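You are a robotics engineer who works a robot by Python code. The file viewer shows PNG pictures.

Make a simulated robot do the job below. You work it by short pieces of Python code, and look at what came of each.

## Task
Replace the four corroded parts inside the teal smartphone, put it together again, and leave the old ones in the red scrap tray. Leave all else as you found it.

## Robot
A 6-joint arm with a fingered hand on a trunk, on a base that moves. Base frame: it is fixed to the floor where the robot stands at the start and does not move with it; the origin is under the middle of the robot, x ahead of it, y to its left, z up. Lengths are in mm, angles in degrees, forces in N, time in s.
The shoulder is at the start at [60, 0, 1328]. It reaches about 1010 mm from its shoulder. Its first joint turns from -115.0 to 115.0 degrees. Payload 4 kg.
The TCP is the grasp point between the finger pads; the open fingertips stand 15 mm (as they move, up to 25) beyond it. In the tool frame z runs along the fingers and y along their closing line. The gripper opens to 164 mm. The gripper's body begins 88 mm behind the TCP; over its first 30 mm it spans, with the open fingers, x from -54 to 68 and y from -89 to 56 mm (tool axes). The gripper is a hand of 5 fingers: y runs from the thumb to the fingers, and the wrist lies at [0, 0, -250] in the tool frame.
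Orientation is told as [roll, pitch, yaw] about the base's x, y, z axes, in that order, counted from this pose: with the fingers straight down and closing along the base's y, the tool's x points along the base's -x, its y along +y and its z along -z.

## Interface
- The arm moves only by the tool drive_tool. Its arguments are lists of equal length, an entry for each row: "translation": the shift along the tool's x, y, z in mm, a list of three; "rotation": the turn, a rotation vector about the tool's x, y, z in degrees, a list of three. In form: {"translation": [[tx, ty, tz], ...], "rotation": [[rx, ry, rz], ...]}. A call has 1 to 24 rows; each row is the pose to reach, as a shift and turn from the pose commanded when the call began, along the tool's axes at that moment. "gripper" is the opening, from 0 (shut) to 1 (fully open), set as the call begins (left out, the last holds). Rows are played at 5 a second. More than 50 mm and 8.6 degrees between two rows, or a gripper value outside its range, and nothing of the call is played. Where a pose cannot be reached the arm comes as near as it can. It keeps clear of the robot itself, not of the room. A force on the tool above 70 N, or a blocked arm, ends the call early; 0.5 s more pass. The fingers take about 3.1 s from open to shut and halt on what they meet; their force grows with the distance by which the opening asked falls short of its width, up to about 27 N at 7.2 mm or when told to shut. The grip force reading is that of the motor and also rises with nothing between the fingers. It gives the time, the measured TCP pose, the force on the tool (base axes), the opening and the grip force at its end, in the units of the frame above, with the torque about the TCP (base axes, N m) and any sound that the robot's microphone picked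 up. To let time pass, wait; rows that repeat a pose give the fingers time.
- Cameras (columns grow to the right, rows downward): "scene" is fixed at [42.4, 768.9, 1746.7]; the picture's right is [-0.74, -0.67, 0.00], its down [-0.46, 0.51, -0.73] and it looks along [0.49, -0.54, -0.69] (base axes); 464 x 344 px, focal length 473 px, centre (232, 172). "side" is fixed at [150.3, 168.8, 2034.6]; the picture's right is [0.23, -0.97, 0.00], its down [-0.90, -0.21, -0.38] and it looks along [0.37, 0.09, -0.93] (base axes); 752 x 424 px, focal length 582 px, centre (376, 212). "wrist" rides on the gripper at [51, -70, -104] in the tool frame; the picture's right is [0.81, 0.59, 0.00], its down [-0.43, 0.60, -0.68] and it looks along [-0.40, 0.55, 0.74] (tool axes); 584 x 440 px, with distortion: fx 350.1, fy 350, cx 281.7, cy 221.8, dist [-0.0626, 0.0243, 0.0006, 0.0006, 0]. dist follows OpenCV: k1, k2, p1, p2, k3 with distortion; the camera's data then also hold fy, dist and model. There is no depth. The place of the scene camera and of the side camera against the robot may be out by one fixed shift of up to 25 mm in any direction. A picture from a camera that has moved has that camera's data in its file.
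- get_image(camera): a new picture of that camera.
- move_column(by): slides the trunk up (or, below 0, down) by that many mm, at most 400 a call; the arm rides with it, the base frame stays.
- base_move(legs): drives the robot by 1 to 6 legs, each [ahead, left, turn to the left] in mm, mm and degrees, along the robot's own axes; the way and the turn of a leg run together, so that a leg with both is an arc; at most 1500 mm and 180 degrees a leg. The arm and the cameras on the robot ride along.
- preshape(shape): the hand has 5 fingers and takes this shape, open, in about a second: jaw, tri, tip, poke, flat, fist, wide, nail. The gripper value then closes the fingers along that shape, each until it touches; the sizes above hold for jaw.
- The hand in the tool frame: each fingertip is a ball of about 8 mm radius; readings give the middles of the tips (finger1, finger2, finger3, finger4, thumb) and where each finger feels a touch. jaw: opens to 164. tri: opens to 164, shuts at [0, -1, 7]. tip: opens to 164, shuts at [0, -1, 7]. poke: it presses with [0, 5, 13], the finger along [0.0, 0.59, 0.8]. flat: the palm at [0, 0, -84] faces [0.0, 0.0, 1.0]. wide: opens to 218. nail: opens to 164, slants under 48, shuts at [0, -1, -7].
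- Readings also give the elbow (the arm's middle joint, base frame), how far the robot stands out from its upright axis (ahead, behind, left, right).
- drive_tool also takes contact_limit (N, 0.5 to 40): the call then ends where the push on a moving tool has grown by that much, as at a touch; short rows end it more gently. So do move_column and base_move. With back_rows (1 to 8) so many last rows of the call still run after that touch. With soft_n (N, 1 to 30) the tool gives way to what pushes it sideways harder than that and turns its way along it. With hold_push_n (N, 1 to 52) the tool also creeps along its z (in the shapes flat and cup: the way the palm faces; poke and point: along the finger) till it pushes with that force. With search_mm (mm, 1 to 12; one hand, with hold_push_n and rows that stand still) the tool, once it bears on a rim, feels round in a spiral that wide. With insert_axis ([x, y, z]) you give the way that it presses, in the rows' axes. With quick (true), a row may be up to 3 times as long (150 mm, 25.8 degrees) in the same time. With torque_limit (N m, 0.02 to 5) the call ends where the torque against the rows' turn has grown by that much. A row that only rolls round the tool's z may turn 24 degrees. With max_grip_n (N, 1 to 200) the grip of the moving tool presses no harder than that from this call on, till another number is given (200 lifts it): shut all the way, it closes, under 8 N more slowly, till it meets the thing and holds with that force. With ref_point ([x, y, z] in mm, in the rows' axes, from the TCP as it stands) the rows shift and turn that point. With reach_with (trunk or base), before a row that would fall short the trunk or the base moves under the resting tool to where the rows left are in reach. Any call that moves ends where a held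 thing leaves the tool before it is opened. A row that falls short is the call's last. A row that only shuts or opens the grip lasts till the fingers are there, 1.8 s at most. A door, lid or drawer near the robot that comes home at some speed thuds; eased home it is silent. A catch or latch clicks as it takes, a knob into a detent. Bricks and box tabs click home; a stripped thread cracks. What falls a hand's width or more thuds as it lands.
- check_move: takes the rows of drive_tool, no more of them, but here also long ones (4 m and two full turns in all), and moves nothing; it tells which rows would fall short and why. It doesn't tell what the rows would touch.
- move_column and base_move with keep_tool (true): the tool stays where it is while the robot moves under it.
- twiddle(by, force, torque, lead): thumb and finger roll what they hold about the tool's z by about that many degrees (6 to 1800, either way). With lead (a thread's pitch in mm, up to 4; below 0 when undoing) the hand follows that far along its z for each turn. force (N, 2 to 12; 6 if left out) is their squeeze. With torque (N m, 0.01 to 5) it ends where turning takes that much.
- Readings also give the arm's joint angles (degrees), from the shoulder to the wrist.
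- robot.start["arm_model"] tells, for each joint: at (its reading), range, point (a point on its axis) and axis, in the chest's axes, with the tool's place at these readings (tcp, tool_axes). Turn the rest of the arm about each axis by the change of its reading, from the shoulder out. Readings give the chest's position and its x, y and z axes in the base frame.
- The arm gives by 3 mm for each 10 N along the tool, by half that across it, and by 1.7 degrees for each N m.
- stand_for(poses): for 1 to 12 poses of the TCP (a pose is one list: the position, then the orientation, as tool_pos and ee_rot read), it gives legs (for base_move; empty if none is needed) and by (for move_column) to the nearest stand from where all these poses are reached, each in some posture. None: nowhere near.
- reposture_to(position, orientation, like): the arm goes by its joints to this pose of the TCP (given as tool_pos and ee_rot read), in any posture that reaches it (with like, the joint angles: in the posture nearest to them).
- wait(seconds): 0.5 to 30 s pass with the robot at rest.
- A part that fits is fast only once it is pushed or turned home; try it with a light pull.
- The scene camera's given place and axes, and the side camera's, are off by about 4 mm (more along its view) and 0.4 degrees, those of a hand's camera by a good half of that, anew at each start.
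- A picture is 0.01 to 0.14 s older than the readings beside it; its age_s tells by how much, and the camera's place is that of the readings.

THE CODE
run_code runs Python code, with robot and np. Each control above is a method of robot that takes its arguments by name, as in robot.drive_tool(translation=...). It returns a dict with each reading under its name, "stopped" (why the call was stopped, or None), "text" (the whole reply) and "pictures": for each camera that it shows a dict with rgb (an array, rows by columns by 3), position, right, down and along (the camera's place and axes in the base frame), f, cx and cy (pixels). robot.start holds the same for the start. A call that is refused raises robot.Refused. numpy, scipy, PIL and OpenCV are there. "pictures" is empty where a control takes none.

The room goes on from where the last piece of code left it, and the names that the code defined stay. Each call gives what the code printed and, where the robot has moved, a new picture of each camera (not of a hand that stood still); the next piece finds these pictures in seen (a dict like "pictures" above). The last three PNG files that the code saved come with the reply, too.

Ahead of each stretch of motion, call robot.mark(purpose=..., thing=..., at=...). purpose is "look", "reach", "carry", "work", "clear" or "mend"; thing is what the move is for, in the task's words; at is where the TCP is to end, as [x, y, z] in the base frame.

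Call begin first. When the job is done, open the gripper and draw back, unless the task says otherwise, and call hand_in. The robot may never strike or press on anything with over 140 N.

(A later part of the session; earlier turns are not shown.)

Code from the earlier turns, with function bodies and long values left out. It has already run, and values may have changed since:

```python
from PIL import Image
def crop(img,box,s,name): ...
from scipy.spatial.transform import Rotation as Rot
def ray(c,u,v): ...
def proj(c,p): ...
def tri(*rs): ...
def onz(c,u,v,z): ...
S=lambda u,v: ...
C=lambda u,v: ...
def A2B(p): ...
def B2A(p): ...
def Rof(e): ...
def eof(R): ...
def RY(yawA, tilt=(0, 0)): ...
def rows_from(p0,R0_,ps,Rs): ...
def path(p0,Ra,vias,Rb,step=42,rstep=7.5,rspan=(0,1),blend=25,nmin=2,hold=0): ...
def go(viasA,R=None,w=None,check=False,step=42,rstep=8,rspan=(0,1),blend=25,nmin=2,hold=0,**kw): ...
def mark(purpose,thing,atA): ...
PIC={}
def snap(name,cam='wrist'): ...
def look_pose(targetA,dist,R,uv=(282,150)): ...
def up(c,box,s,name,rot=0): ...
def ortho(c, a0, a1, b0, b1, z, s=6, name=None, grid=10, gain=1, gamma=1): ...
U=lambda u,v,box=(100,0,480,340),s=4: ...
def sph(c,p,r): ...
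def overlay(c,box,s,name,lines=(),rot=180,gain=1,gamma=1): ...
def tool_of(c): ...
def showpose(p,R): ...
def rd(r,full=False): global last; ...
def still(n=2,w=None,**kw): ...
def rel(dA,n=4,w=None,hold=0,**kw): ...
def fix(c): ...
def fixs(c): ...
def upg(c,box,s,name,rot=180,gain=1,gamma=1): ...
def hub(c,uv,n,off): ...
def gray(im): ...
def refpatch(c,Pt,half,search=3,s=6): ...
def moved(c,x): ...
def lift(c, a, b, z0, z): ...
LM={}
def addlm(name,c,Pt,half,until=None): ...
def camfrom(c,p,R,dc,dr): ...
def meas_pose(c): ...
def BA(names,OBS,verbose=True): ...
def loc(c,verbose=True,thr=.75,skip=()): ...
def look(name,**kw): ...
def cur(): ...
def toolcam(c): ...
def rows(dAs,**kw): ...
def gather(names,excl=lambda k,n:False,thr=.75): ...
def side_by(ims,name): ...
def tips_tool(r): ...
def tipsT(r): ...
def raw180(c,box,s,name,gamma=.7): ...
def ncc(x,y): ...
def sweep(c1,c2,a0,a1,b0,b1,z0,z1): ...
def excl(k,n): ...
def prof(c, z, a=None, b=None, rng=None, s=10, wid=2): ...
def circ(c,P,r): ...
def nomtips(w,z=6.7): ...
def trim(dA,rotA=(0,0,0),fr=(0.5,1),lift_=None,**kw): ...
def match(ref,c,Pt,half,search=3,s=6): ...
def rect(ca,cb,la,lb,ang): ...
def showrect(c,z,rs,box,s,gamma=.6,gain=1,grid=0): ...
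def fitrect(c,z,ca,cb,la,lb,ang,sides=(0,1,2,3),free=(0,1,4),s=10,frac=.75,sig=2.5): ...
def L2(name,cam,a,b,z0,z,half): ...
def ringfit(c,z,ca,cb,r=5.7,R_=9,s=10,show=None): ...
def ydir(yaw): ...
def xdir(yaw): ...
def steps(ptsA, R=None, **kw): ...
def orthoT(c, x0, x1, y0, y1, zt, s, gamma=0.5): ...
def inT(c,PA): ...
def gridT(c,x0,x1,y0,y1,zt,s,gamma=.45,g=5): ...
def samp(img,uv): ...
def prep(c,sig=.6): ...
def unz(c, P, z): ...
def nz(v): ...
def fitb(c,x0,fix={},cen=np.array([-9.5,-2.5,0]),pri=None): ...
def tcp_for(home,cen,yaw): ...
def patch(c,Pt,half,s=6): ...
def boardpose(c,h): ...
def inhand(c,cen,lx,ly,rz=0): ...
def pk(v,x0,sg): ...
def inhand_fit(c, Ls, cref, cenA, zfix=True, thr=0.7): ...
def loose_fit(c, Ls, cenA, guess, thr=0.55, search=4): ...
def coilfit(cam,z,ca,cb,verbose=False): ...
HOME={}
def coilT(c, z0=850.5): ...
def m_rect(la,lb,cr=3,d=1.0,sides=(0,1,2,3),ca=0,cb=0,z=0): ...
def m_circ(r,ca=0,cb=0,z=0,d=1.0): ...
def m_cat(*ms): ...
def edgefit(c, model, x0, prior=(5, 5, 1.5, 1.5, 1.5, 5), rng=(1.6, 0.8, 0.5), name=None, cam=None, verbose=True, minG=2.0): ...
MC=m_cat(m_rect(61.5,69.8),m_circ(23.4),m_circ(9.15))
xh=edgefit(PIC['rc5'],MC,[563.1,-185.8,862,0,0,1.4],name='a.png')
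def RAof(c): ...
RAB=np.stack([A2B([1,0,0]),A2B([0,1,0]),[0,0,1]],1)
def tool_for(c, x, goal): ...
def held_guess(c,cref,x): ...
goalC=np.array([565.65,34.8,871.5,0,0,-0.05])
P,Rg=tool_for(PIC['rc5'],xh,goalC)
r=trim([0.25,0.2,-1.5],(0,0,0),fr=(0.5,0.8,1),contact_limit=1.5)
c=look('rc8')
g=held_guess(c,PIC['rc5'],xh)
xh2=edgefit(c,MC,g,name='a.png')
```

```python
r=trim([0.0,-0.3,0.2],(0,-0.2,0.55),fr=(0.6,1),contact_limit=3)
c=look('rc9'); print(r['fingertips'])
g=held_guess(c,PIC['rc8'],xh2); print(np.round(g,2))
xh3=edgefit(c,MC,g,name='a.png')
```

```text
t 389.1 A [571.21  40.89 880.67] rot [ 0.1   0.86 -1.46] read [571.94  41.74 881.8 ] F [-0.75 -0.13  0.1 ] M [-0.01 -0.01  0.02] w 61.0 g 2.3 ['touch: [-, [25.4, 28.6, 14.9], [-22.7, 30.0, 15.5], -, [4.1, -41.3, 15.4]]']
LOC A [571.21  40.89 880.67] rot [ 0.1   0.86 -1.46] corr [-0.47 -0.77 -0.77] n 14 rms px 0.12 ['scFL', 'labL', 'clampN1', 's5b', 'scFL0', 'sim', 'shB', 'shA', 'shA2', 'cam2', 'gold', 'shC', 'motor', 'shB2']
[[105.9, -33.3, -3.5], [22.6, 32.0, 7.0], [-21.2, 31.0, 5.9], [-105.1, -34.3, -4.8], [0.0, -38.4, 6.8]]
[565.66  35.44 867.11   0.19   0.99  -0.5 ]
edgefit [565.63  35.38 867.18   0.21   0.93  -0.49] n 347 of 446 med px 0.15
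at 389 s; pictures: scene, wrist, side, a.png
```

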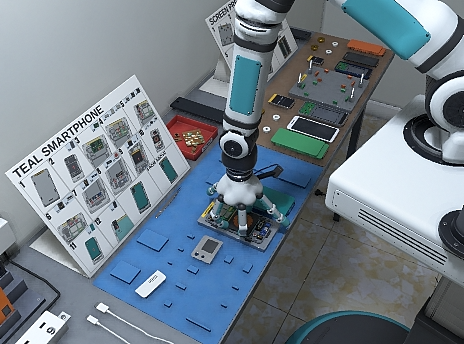

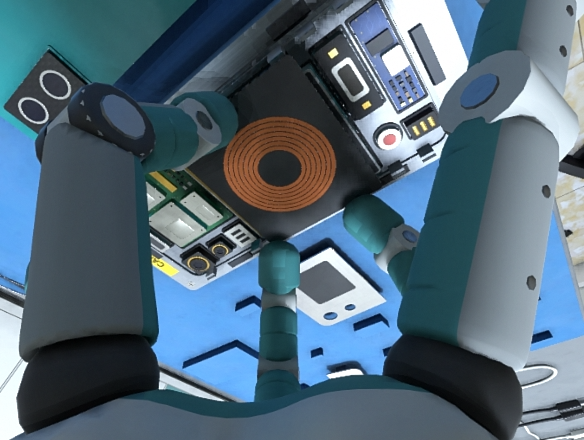

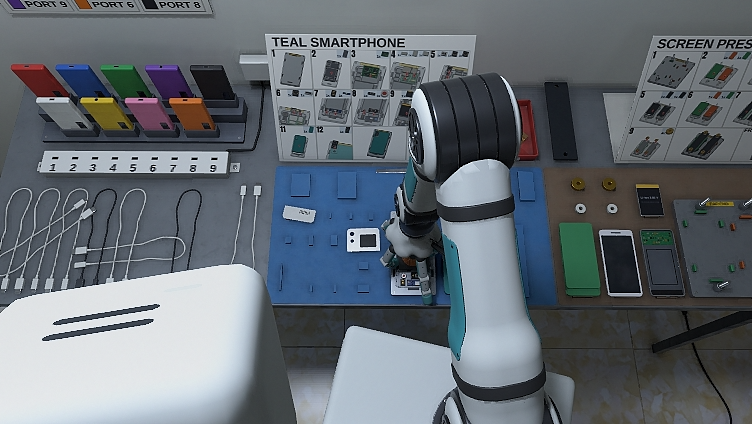

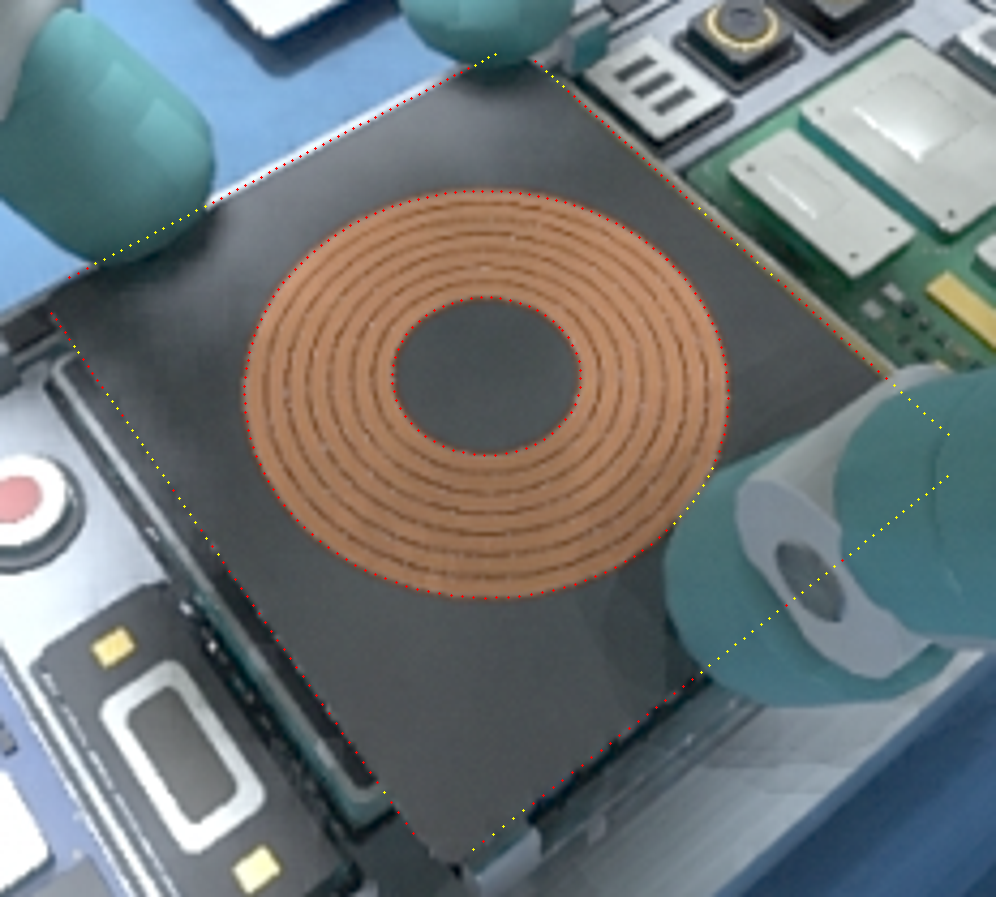

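```python
r=trim([0.0,-0.4,0.0],(-0.2,-0.55,0.25),fr=(0.6,1),contact_limit=3)
c=look('rc10'); print(r['fingertips'])
g=held_guess(c,PIC['rc9'],xh3); print(np.round(g,2))
xh4=edgefit(c,MC,g,name='a.png')
```

```text
t 389.8 A [570.92  40.64 880.81] rot [-0.12  0.2  -0.92] read [571.68  41.5  881.9 ] F [-0.53 -0.08 -0.2 ] M [0.   0.01 0.02] w 61.0 g 2.2 ['touch: [-, [25.2, 29.8, 14.9], [-23.0, 29.7, 15.5], -, [4.4, -41.3, 15.2]]']
LOC A [570.92  40.64 880.81] rot [-0.12  0.21 -0.93] corr [-0.52 -0.7  -0.7 ] n 14 rms px 0.13 ['scFL', 'labL', 'clampN1', 's5b', 'scFL0', 'sim', 'shB', 'shA', 'shA2', 'cam2', 'gold', 'shC', 'motor', 'shB2']
[[105.9, -33.3, -3.5], [22.6, 32.0, 7.0], [-21.2, 31.0, 5.9], [-105.1, -34.3, -4.8], [0.0, -38.4, 6.8]]
[565.55  35.03 867.28  -0.02   0.28   0.05]
edgefit [565.41  34.88 867.57  -0.38   0.13   0.42] n 363 of 446 med px 0.21
at 390 s; pictures: scene, wrist, side, a.png
```

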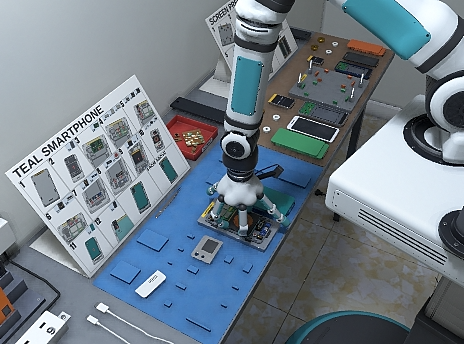

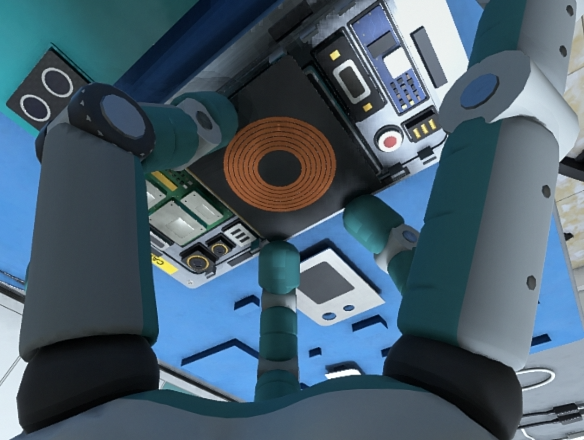

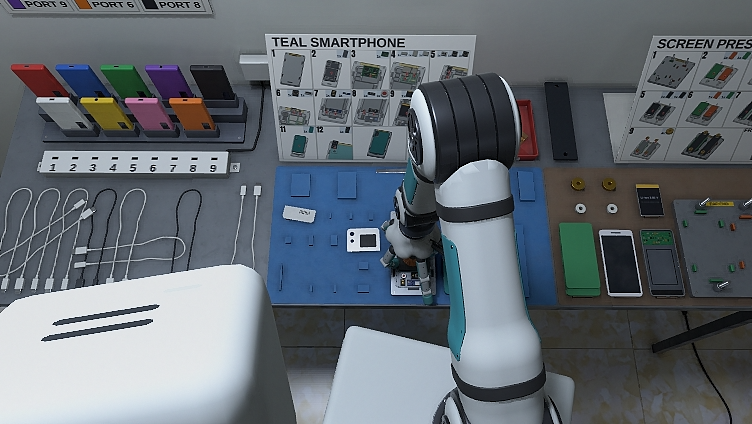

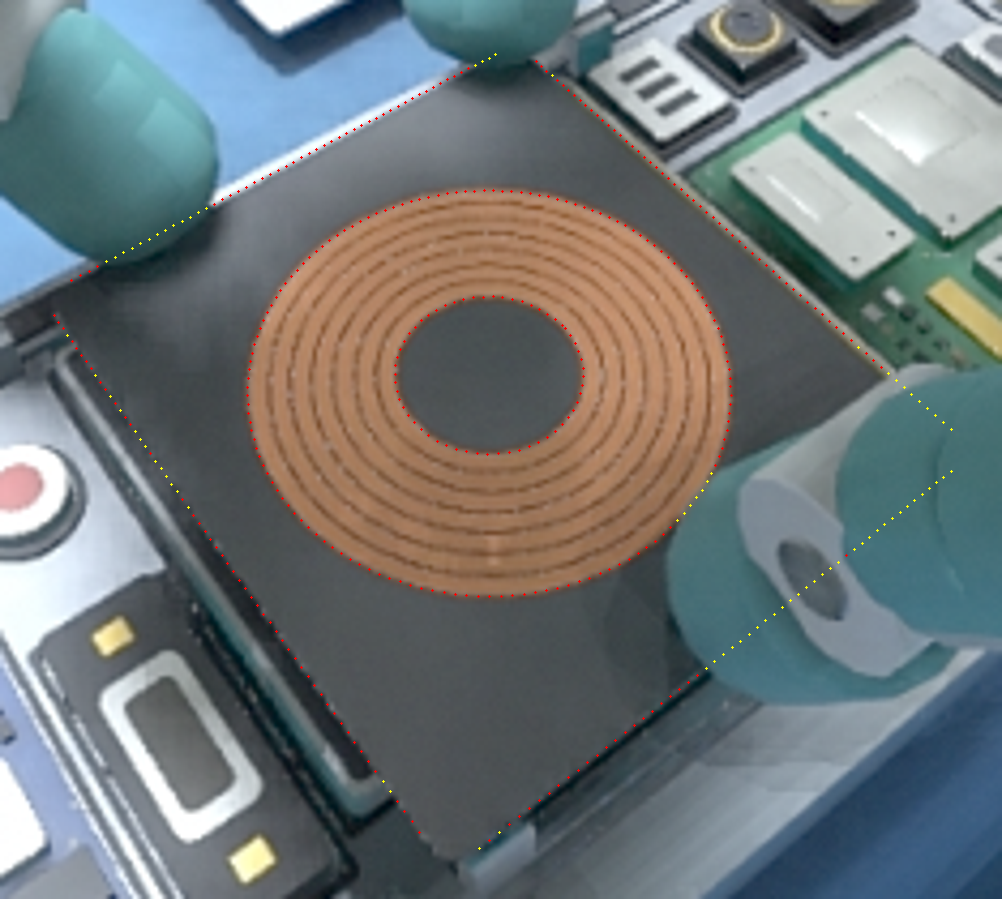

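```python
r=rows([[0,0,-0.4],[0,0,-0.8]],contact_limit=1.5)
c=look('rc11'); g=held_guess(c,PIC['rc10'],xh4); xh5=edgefit(c,MC,g)
if abs(xh5[1]-34.8)<0.6 and abs(xh5[0]-565.6)<0.8:
    mark('clear','coil plate',[571,40.6,885])
    r=still(2,w=66)
    c=look('rc12'); xh6=edgefit(c,MC,[565.6,34.8,866.6,0,0,0],name='a.png')
```

```text
t 390.4 A [571.    40.75 880.09] rot [-0.13  0.23 -0.98] read [571.73  41.69 881.3 ] F [-0.65 -0.57  1.1 ] M [0.   0.   0.01] w 61.0 g 1.8 ['touch: [-, [24.2, 28.7, 13.4], [-23.2, 29.9, 14.3], -, [3.9, -39.6, 15.8]]']
LOC A [571.    40.75 880.09] rot [-0.13  0.23 -0.98] corr [-0.52 -0.74 -0.84] n 14 rms px 0.11 ['scFL', 'labL', 'clampN1', 's5b', 'scFL0', 'sim', 'shB', 'shA', 'shA2', 'cam2', 'gold', 'shC', 'motor', 'shB2']
edgefit [565.52  35.05 866.76  -0.18   0.45   0.44] n 348 of 446 med px 0.20
t 391.6 A [571.03  40.82 879.91] rot [-0.17  0.19 -0.95] read [570.76  41.1  879.  ] F [0.26 0.25 0.7 ] M [-0.01 -0.02  0.01] w 66.6 g 0.1 ['mean force: [0.18, 0.11, 0.51]', 'touch: [-, -, -, -, [0.1, -40.6, 14.2]]']
LOC A [571.03  40.82 879.9 ] rot [-0.17  0.19 -0.95] corr [ 0.58 -0.28  0.77] n 15 rms px 0.12 ['scFL', 'labL', 'clampN1', 's5b', 'scFL0', 'sim', 'shB', 'shA', 'shA2', 'cam2', 'gold', 'shC', 'motor', 'shB2', 'shA3']
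edgefit [565.75  34.43 866.93   0.37   0.05   0.18] n 375 of 446 med px 0.16
at 392 s; pictures: scene, wrist, side, a.png
```

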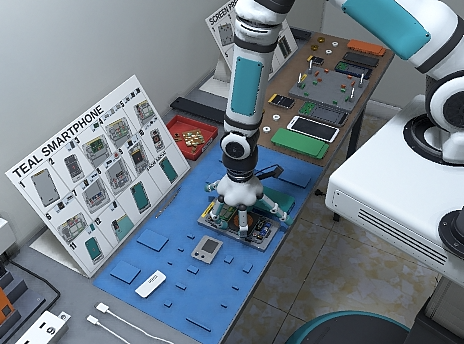

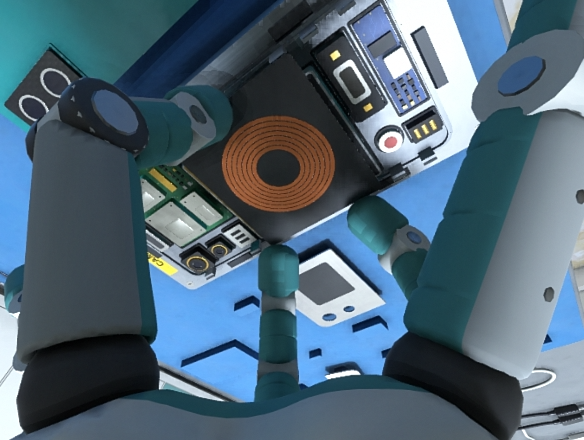

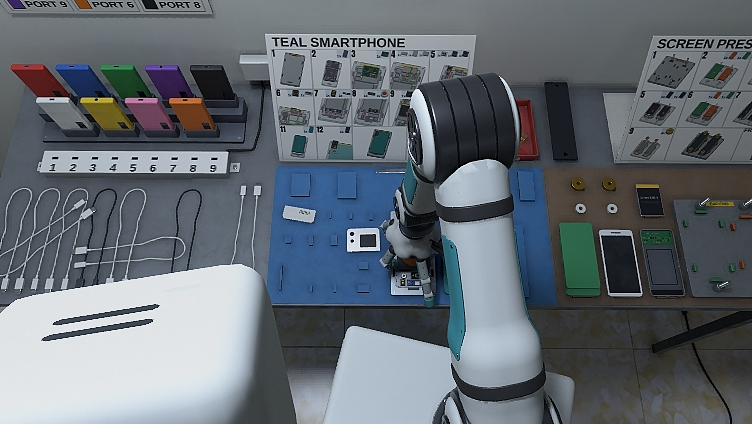

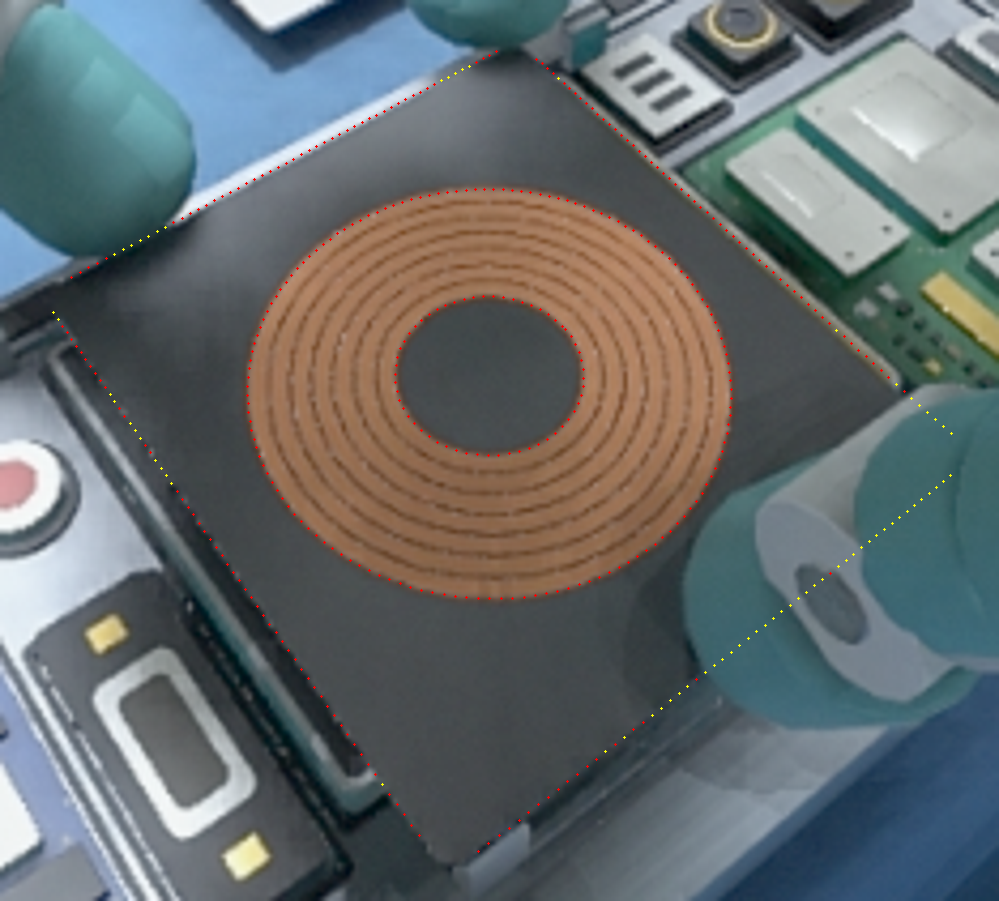

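```python
r=rows([[0,0,2.5],[0,0,5.5]])
mark('reach','coil plate',[565.7,39.8,885])
r=trim([-5.2,-1.0,0],(0.1,-0.1,0.9),fr=(0.3,0.65,1),w=38,max_grip_n=10)
c=look('rc13'); xh7=edgefit(c,MC,[565.6,34.8,866.6,0,0,0],name='a.png')
```

```text
t 392.3 A [570.64  40.72 884.96] rot [-0.1   0.21 -0.95] read [570.6   40.42 884.7 ] F [-0.04 -0.61 -0.3 ] M [-0.04  0.02 -0.02] w 66.5 g 0.1 []
t 393.4 A [565.58  39.28 885.14] rot [ 0.02 -0.07  0.05] read [565.07  38.75 883.8 ] F [ 0.1  -0.02 -0.1 ] M [ 0.    0.01 -0.01] w 40.9 g 5.8 []
LOC A [565.58  39.28 885.14] rot [ 0.02 -0.06  0.05] corr [-0.09  0.33  0.41] n 10 rms px 0.10 ['scFL', 'clampN1', 's5b', 'scFL0', 'sim', 'shB', 'shA', 'cam2', 'motor', 'shB2']
edgefit [565.5   34.26 867.25  -0.57   0.36  -0.01] n 314 of 446 med px 0.18
at 393 s; pictures: scene, wrist, side, a.png
```

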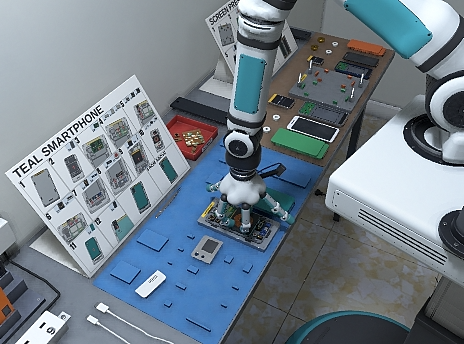

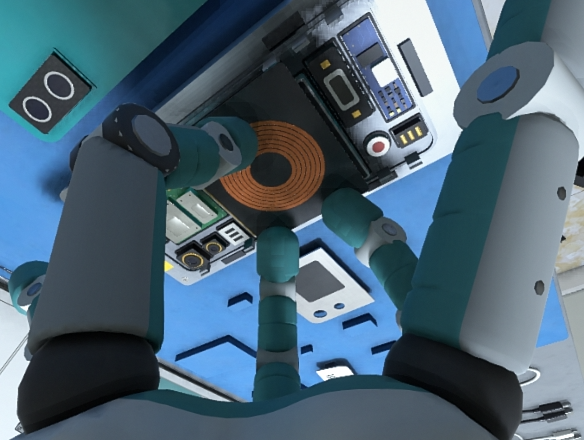

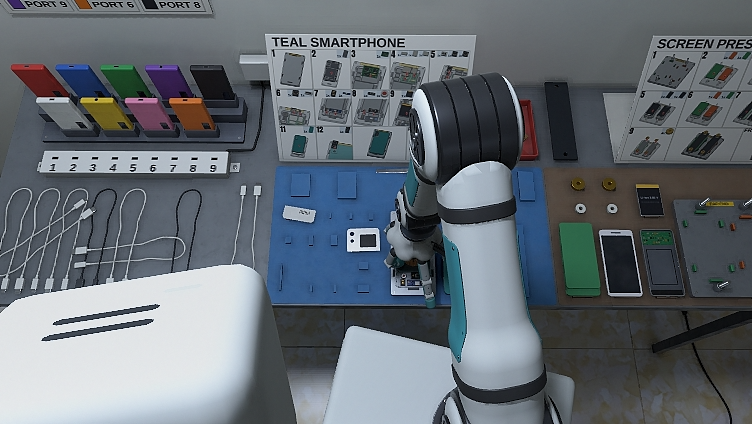

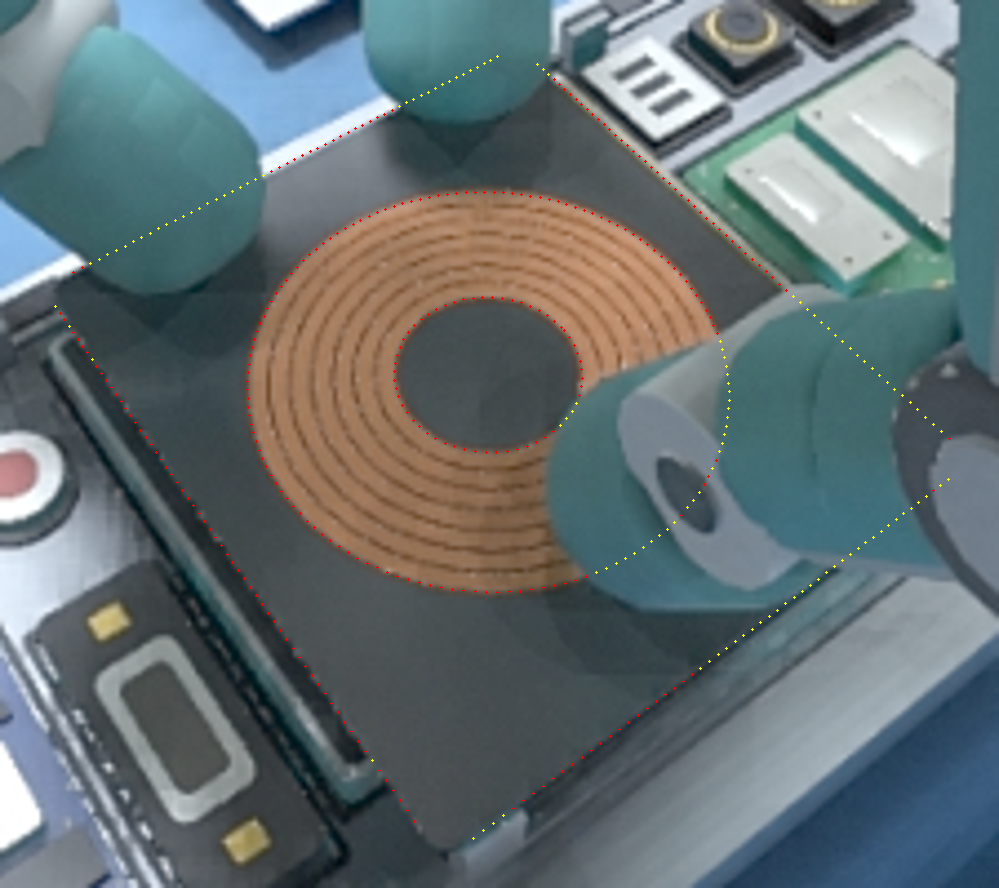

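```python
mark('work','coil plate',[565.6,39.5,880])
r=rows([[0,0,-1.4],[0,0,-2.3],[0,0.1,-3.0],[0,0.2,-3.7],[0,0.3,-4.4],[0,0.3,-5.1],[0,0.3,-5.7]],contact_limit=10)
c=look('rc14'); xh8=edgefit(c,MC,[565.6,34.8,866,0,0,0],name='a.png')
```

```text
t 395.2 A [565.51  39.7  880.61] rot [ 0.01 -0.12 -0.  ] read [566.21  38.37 880.3 ] F [0.04 0.61 5.3 ] M [ 0.01 -0.02  0.  ] w 38.2 g 0.1 ['touch: [-, [17.2, 19.3, 16.2], [-14.5, 20.9, 15.9], -, [1.4, -27.8, 16.6]]', 'heard: snap']
LOC A [565.51  39.7  880.61] rot [ 0.01 -0.12 -0.  ] corr [-0.7   0.72  0.43] n 10 rms px 0.15 ['scFL', 'clampN1', 's5b', 'scFL0', 'sim', 'shB', 'shA', 'cam2', 'motor', 'shB2']
edgefit [565.51  34.68 866.01  -0.37   0.62   0.09] n 299 of 446 med px 0.19
at 395 s; pictures: scene, wrist, side, a.png
```

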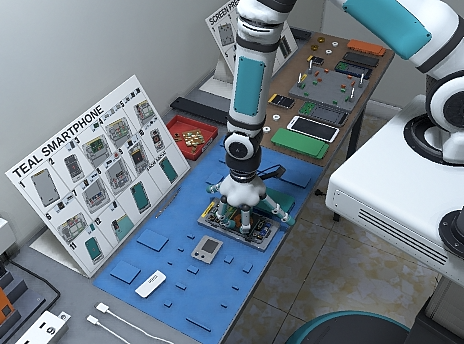

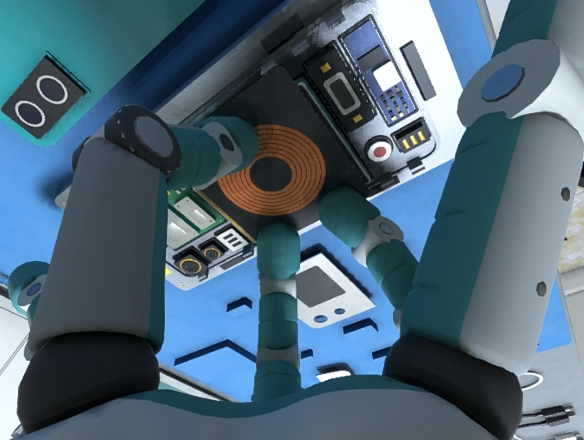

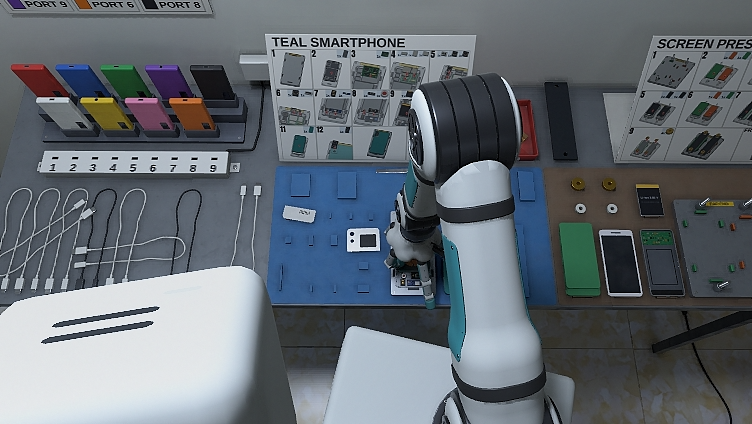

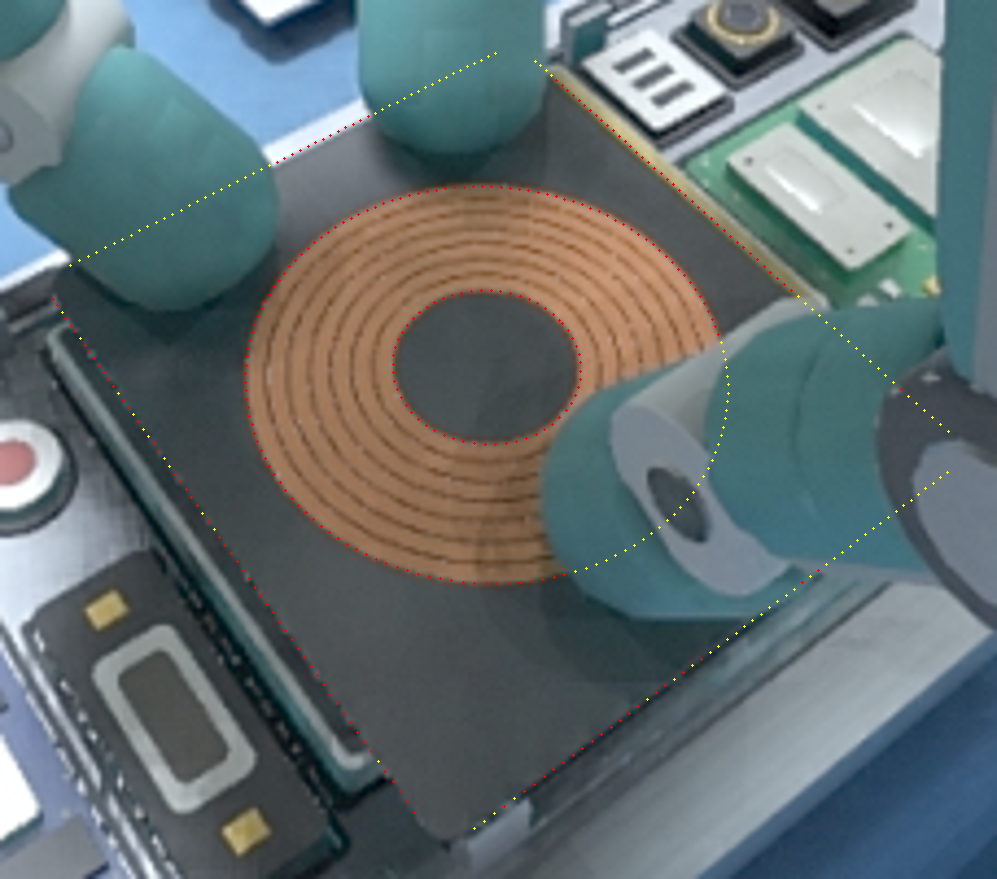

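```python
for n in ['pl4','bp1','bp2']:
    HOME[n]=loc(dict(PIC[n]),verbose=True)
for z in (865.2,865.7,866.2):
    print(z)
    for n in ['pl1','pl2']:
        cam=HOME[n]['cam']
        print(' ',n,'patch',np.round(fitrect(cam,z,623.3,24.8,29.2,35.3,0,sides=(0,1,2,3),free=(0,1,2,3),frac=.5),2),'plate',np.round(fitrect(cam,z,626.2,34.7,51.9,69.7,0,free=(0,1,2,3),frac=.5),2))
ims=[showrect(HOME[n]['cam'],865.7,[rect(626.2,34.75,51.9,69.7,0)],(592,660,-6,76),9,gamma=.9,grid=5) for n in ['pl1','pl2']]
O=Image.new('RGB',(2*ims[0].width,ims[0].height)); O.paste(ims[0],(0,0)); O.paste(ims[1],(ims[0].width,0)); O.save('a.png')
ims=[showrect(HOME[n]['cam'],865.7,[rect(518.15,34.75,29.9,69.7,0)],(496,540,-6,76),9,gamma=.9,grid=5) for n in ['pl1','co1','bp1','bp2']]
W,H=ims[0].size;O=Image.new('RGB',(2*W,2*H))
for i,I in enumerate(ims): O.paste(I,((i%2)*W,(i//2)*H))
O.save('b.png')
```

```text
LOC A [633.    32.9  879.33] rot [ -0.04   0.07 -89.89] corr [-1.15  0.18 -0.98] n 5 rms px 0.11 ['scFL', 'clampL1', 'R1', 'scFL0', 'labR']
LOC A [523.04  33.27 889.87] rot [  0.    -0.04 -89.62] corr [0.15 0.13 0.13] n 5 rms px 0.13 ['scNL', 'gold', 'scNL9', 'clampNL1', 'clampNL2']
LOC A [522.17  34.4  879.93] rot [ -0.04  -0.11 -90.05] corr [ 0.05 -0.64  0.11] n 5 rms px 0.09 ['scNL', 'gold', 'scNL9', 'clampNL1', 'clampNL2']
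865.2
  pl1 patch [623.39  24.89  29.5   35.5    0.  ] plate [626.23  34.73  51.9   70.1    0.  ]
  pl2 patch [623.44  24.59  29.4   35.5    0.  ] plate [626.38  34.43  51.8   69.7    0.  ]
865.7
  pl1 patch [623.03  24.69  29.42  35.5    0.  ] plate [625.87  34.5   51.83  69.83   0.  ]
  pl2 patch [623.19  24.84  29.3   35.4    0.  ] plate [626.15  34.63  51.67  69.5    0.  ]
866.2
  pl1 patch [622.62  24.49  29.35  35.3    0.  ] plate [625.97  34.28  52.69  69.6    0.  ]
  pl2 patch [622.98  25.04  29.27  35.2    0.  ] plate [625.88  34.83  51.4   69.1    0.  ]
at 395 s; pictures: a.png, b.png
```

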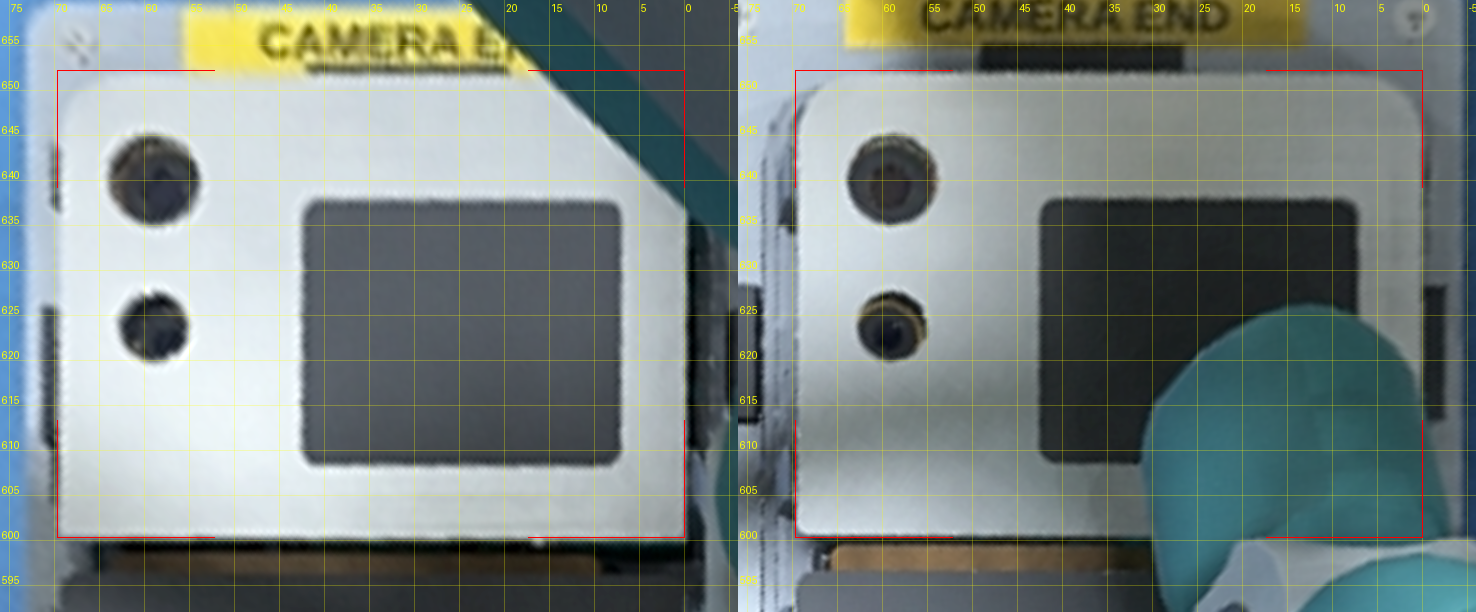

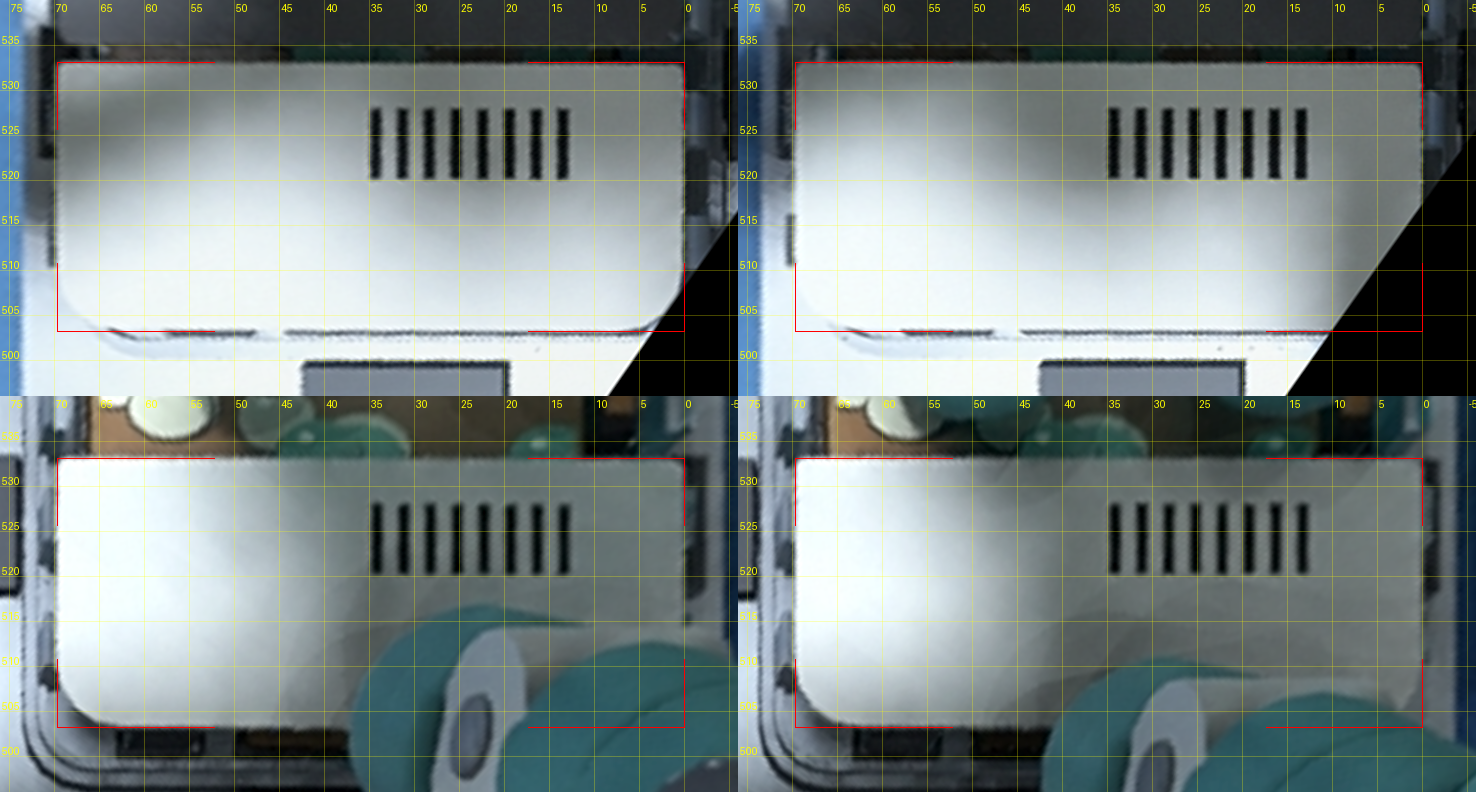

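```python
def m_keep(m,f): k=np.array([f(p) for p in m[0]]); return m[0][k],m[1][k]
MT=m_cat(m_keep(m_rect(51.8,69.7,cr=2.5),lambda p:not(p[0]>17 and abs(p[1])>26)),m_rect(29.4,35.45,cr=2.5,ca=-2.95,cb=-9.85),m_circ(5.05,14.1,24.4),m_circ(3.85,-2.4,24.35))
for n in ['pl1','pl2','pl3','pl4']: x=edgefit(HOME[n],MT,[626.2,34.6,865.5,0,0,0])
tgT=np.array([611.95,138.4,864.6])
mark('reach','top plate',tgT+[0,0,10])
r=rows([[0,0,3],[0.5,1,8]])
r=go([[570,50,894],[606,128,893],tgT+[0,0,20],tgT+[0,0,11]],RY(-88.1,(-1.5,-0.5)),w=53,step=11,blend=12,rspan=(0.02,.85))
c=look('rt1'); print(r['fingertips'])
xt=edgefit(c,MT,[606.8,138.2,850.3,0,0,1.9],rng=(2.5,1.2,.6),name='a.png')
```

```text
edgefit [625.68  34.39 866.03  -0.23   0.19  -0.25] n 334 of 367 med px 0.09
edgefit [626.51  34.37 864.93  -0.18   0.02  -0.13] n 285 of 367 med px 0.11
edgefit [626.4   34.35 865.11  -0.15   0.06  -0.15] n 293 of 367 med px 0.12
edgefit [626.42  34.37 865.1   -0.24  -0.08  -0.13] n 298 of 367 med px 0.12
t 396.1 A [566.03  40.08 886.92] rot [ 0.04 -0.08  0.01] read [565.75  40.33 887.  ] F [-0.04 -0.61 -0.1 ] M [0.01 0.01 0.  ] w 38.6 g 0.0 []
t 400.2 A [611.85 138.7  876.51] rot [  0.31  -1.74 -88.26] read [611.82 139.59 875.6 ] F [ 0.22  0.05 -0.9 ] M [-0.02  0.   -0.03] w 52.8 g 0.1 []
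LOC A [611.84 138.7  876.51] rot [  0.31  -1.74 -88.26] corr [ 0.01 -0.29 -0.04] n 4 rms px 0.20 ['scFL', 'labL', 'txt', 'ear']
[[112.2, -35.8, -10.1], [20.1, 27.9, 5.3], [-19.7, 27.7, 7.7], [-112.2, -36.7, -10.7], [-0.5, -33.7, 7.4]]
edgefit [606.24 140.39 851.08  -0.22  -0.18   1.89] n 305 of 367 med px 0.11
at 400 s; pictures: scene, wrist, side, a.png
```

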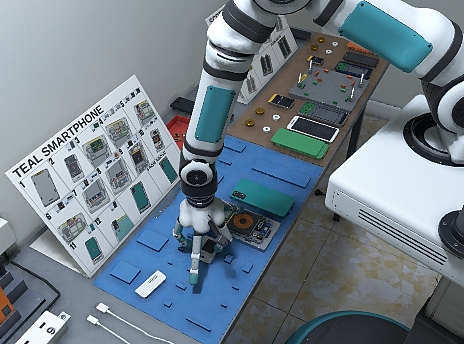

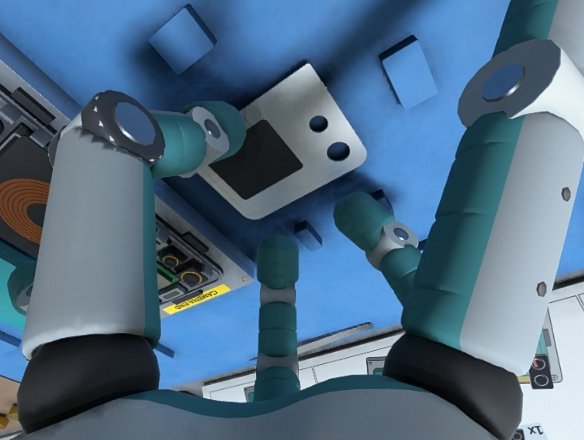

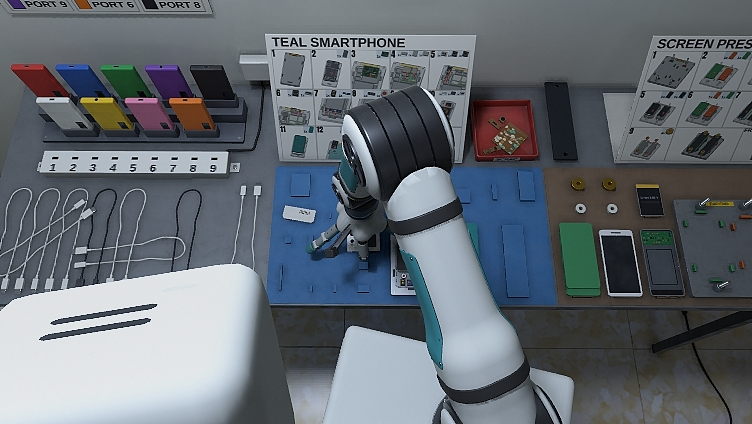

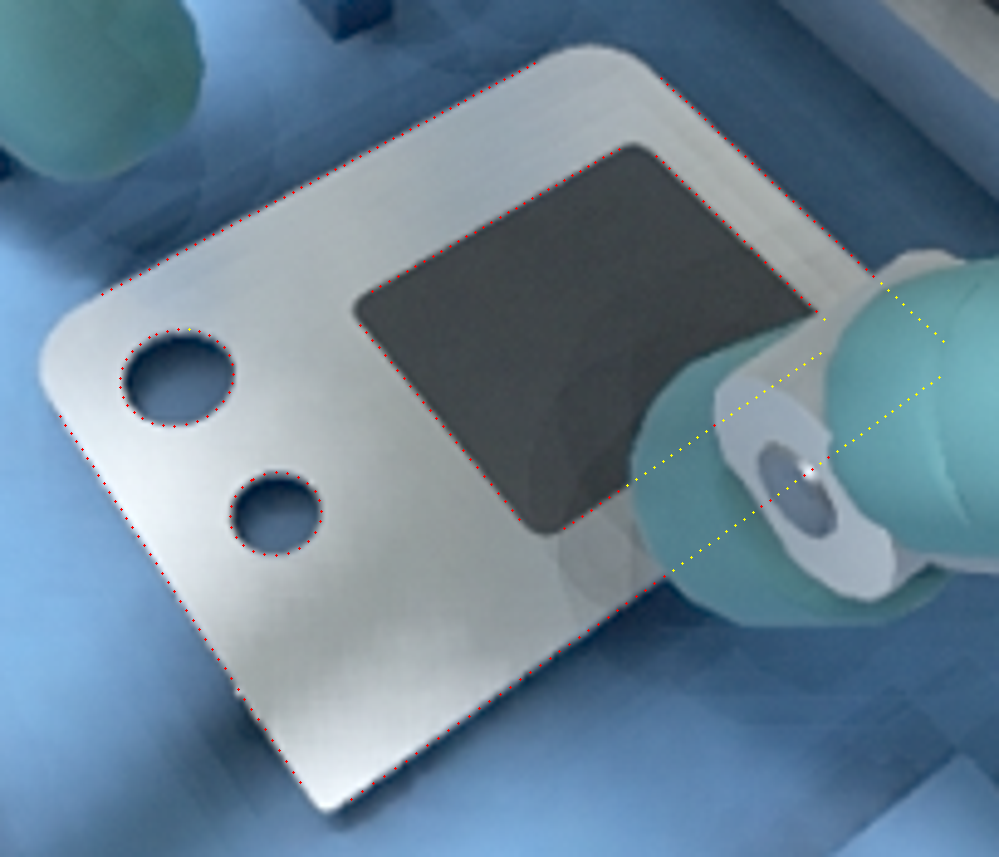

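```python
c=PIC['rt1']
for k,P,h in [('rtA',[620,165,850.45],7),('rtB',[603.5,164.5,850.45],6),('rtC',[618,148,850.45],5),('rtD',[619,113,850.45],5)]: addlm(k,c['cam'],P,h)
xt=edgefit(c,MT,[606.5,140.2,850.45,0,0,1.9],prior=(5,5,.01,.01,.01,5))
tgT=np.array([xt[0]+5.15,xt[1]+0.17,864.4])
mark('reach','top plate',tgT)
r=steps([tgT+[0,0,7],tgT+[0,0,3],tgT+[0,0,1],tgT],RY(-88.1,(-1.5,0.5)),nrot=2,contact_limit=3,w=51)
c=look('rt2'); print(r['fingertips'])
def ptsT(c,x,pts):
    R=Rot.from_rotvec(np.radians(x[3:])).as_matrix()
    print([np.round(inT(c,R@np.array([*p,0])+x[:3]),2).tolist() for p in pts])
ptsT(c,xt,[(-25.9,0),(25.9,19),(25.9,-19)])
x2=edgefit(c,MT,xt)
```

```text
edgefit [606.14 140.46 851.29  -0.    -0.     1.94] n 303 of 367 med px 0.09
t 401.3 A [610.97 140.51 864.39] rot [ -0.17  -1.45 -88.19] read [612.09 141.17 863.9 ] F [0.02 0.51 1.  ] M [ 0.    0.   -0.01] w 51.2 g 0.1 ['touch: [-, -, -, -, [0.5, -31.8, 14.5]]']
LOC A [610.98 140.52 864.39] rot [ -0.17  -1.46 -88.18] corr [-0.67 -0.58  0.03] n 6 rms px 0.21 ['scFL', 'labL', 'rtA', 'rtB', 'rtC', 'rtD']
[[113.2, -37.4, -11.2], [20.4, 27.4, 6.0], [-19.5, 27.0, 6.4], [-110.7, -36.1, -8.8], [-0.2, -32.7, 7.3]]
[[0.36, -30.7, 13.19], [19.47, 21.06, 12.55], [-18.52, 21.15, 13.51]]
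edgefit [606.27 140.34 851.01  -0.24  -0.3    1.93] n 313 of 367 med px 0.11
at 401 s; pictures: scene, wrist, side
```

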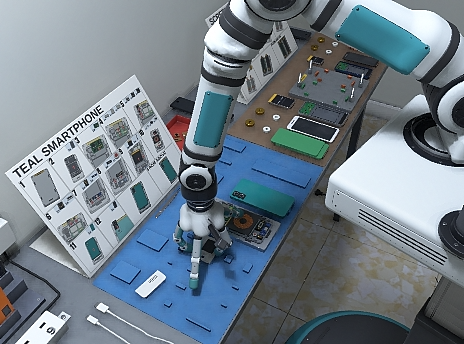

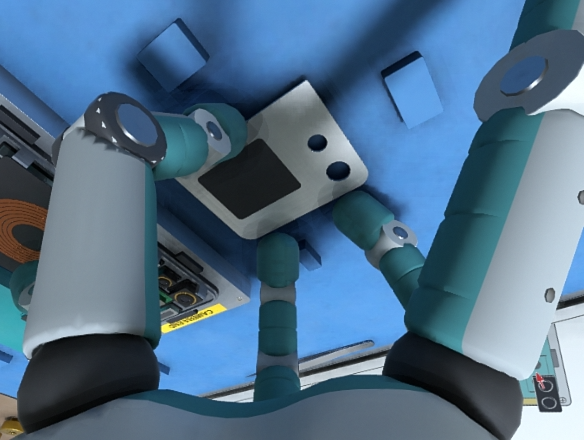

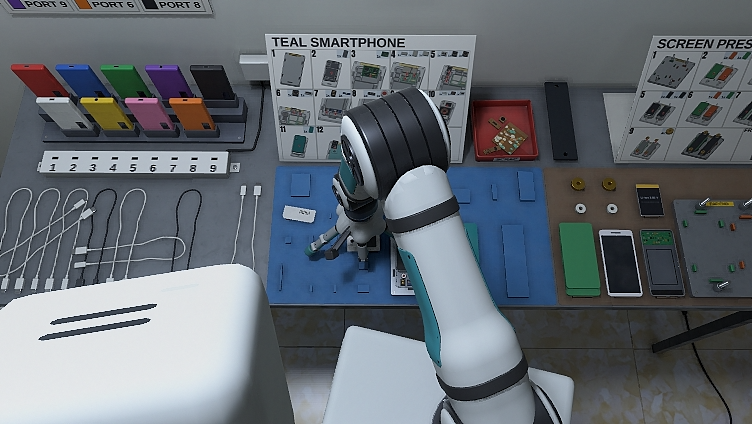

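```python
RT={k:LM.pop(k) for k in ['rtA','rtB','rtC','rtD']}
r=still(2,w=35,max_grip_n=1.5)
c=look('rt3'); print(r['fingertips'])
x3=edgefit(c,MT,x2,name='a.png'); ptsT(c,x3,[(-25.9,0),(25.9,19),(25.9,-19)])
```

```text
t 402.3 A [611.29 140.33 864.4 ] rot [ -0.18  -1.44 -88.17] read [612.31 141.23 864.1 ] F [ 0.3  -0.89  1.2 ] M [-0.01  0.04  0.04] w 42.8 g 1.7 ['mean force: [0.28, -0.1, 1.26]', 'touch: [-, [18.8, 20.4, 14.6], [-18.8, 21.0, 15.7], -, [-2.5, -29.8, 14.3]]']
LOC A [611.28 140.33 864.4 ] rot [ -0.18  -1.44 -88.17] corr [-0.54 -0.8  -0.14] n 2 rms px 0.30 ['scFL', 'labL']
[[110.6, -34.7, -8.0], [16.8, 23.4, 5.5], [-16.6, 24.0, 7.2], [-107.3, -34.9, -5.6], [-0.1, -29.4, 6.4]]
edgefit [606.69 139.78 850.88  -0.81  -0.25   1.15] n 265 of 367 med px 0.11
[[0.25, -30.46, 13.72], [18.63, 21.56, 13.14], [-19.37, 21.1, 13.56]]
at 402 s; pictures: scene, wrist, side, a.png
```

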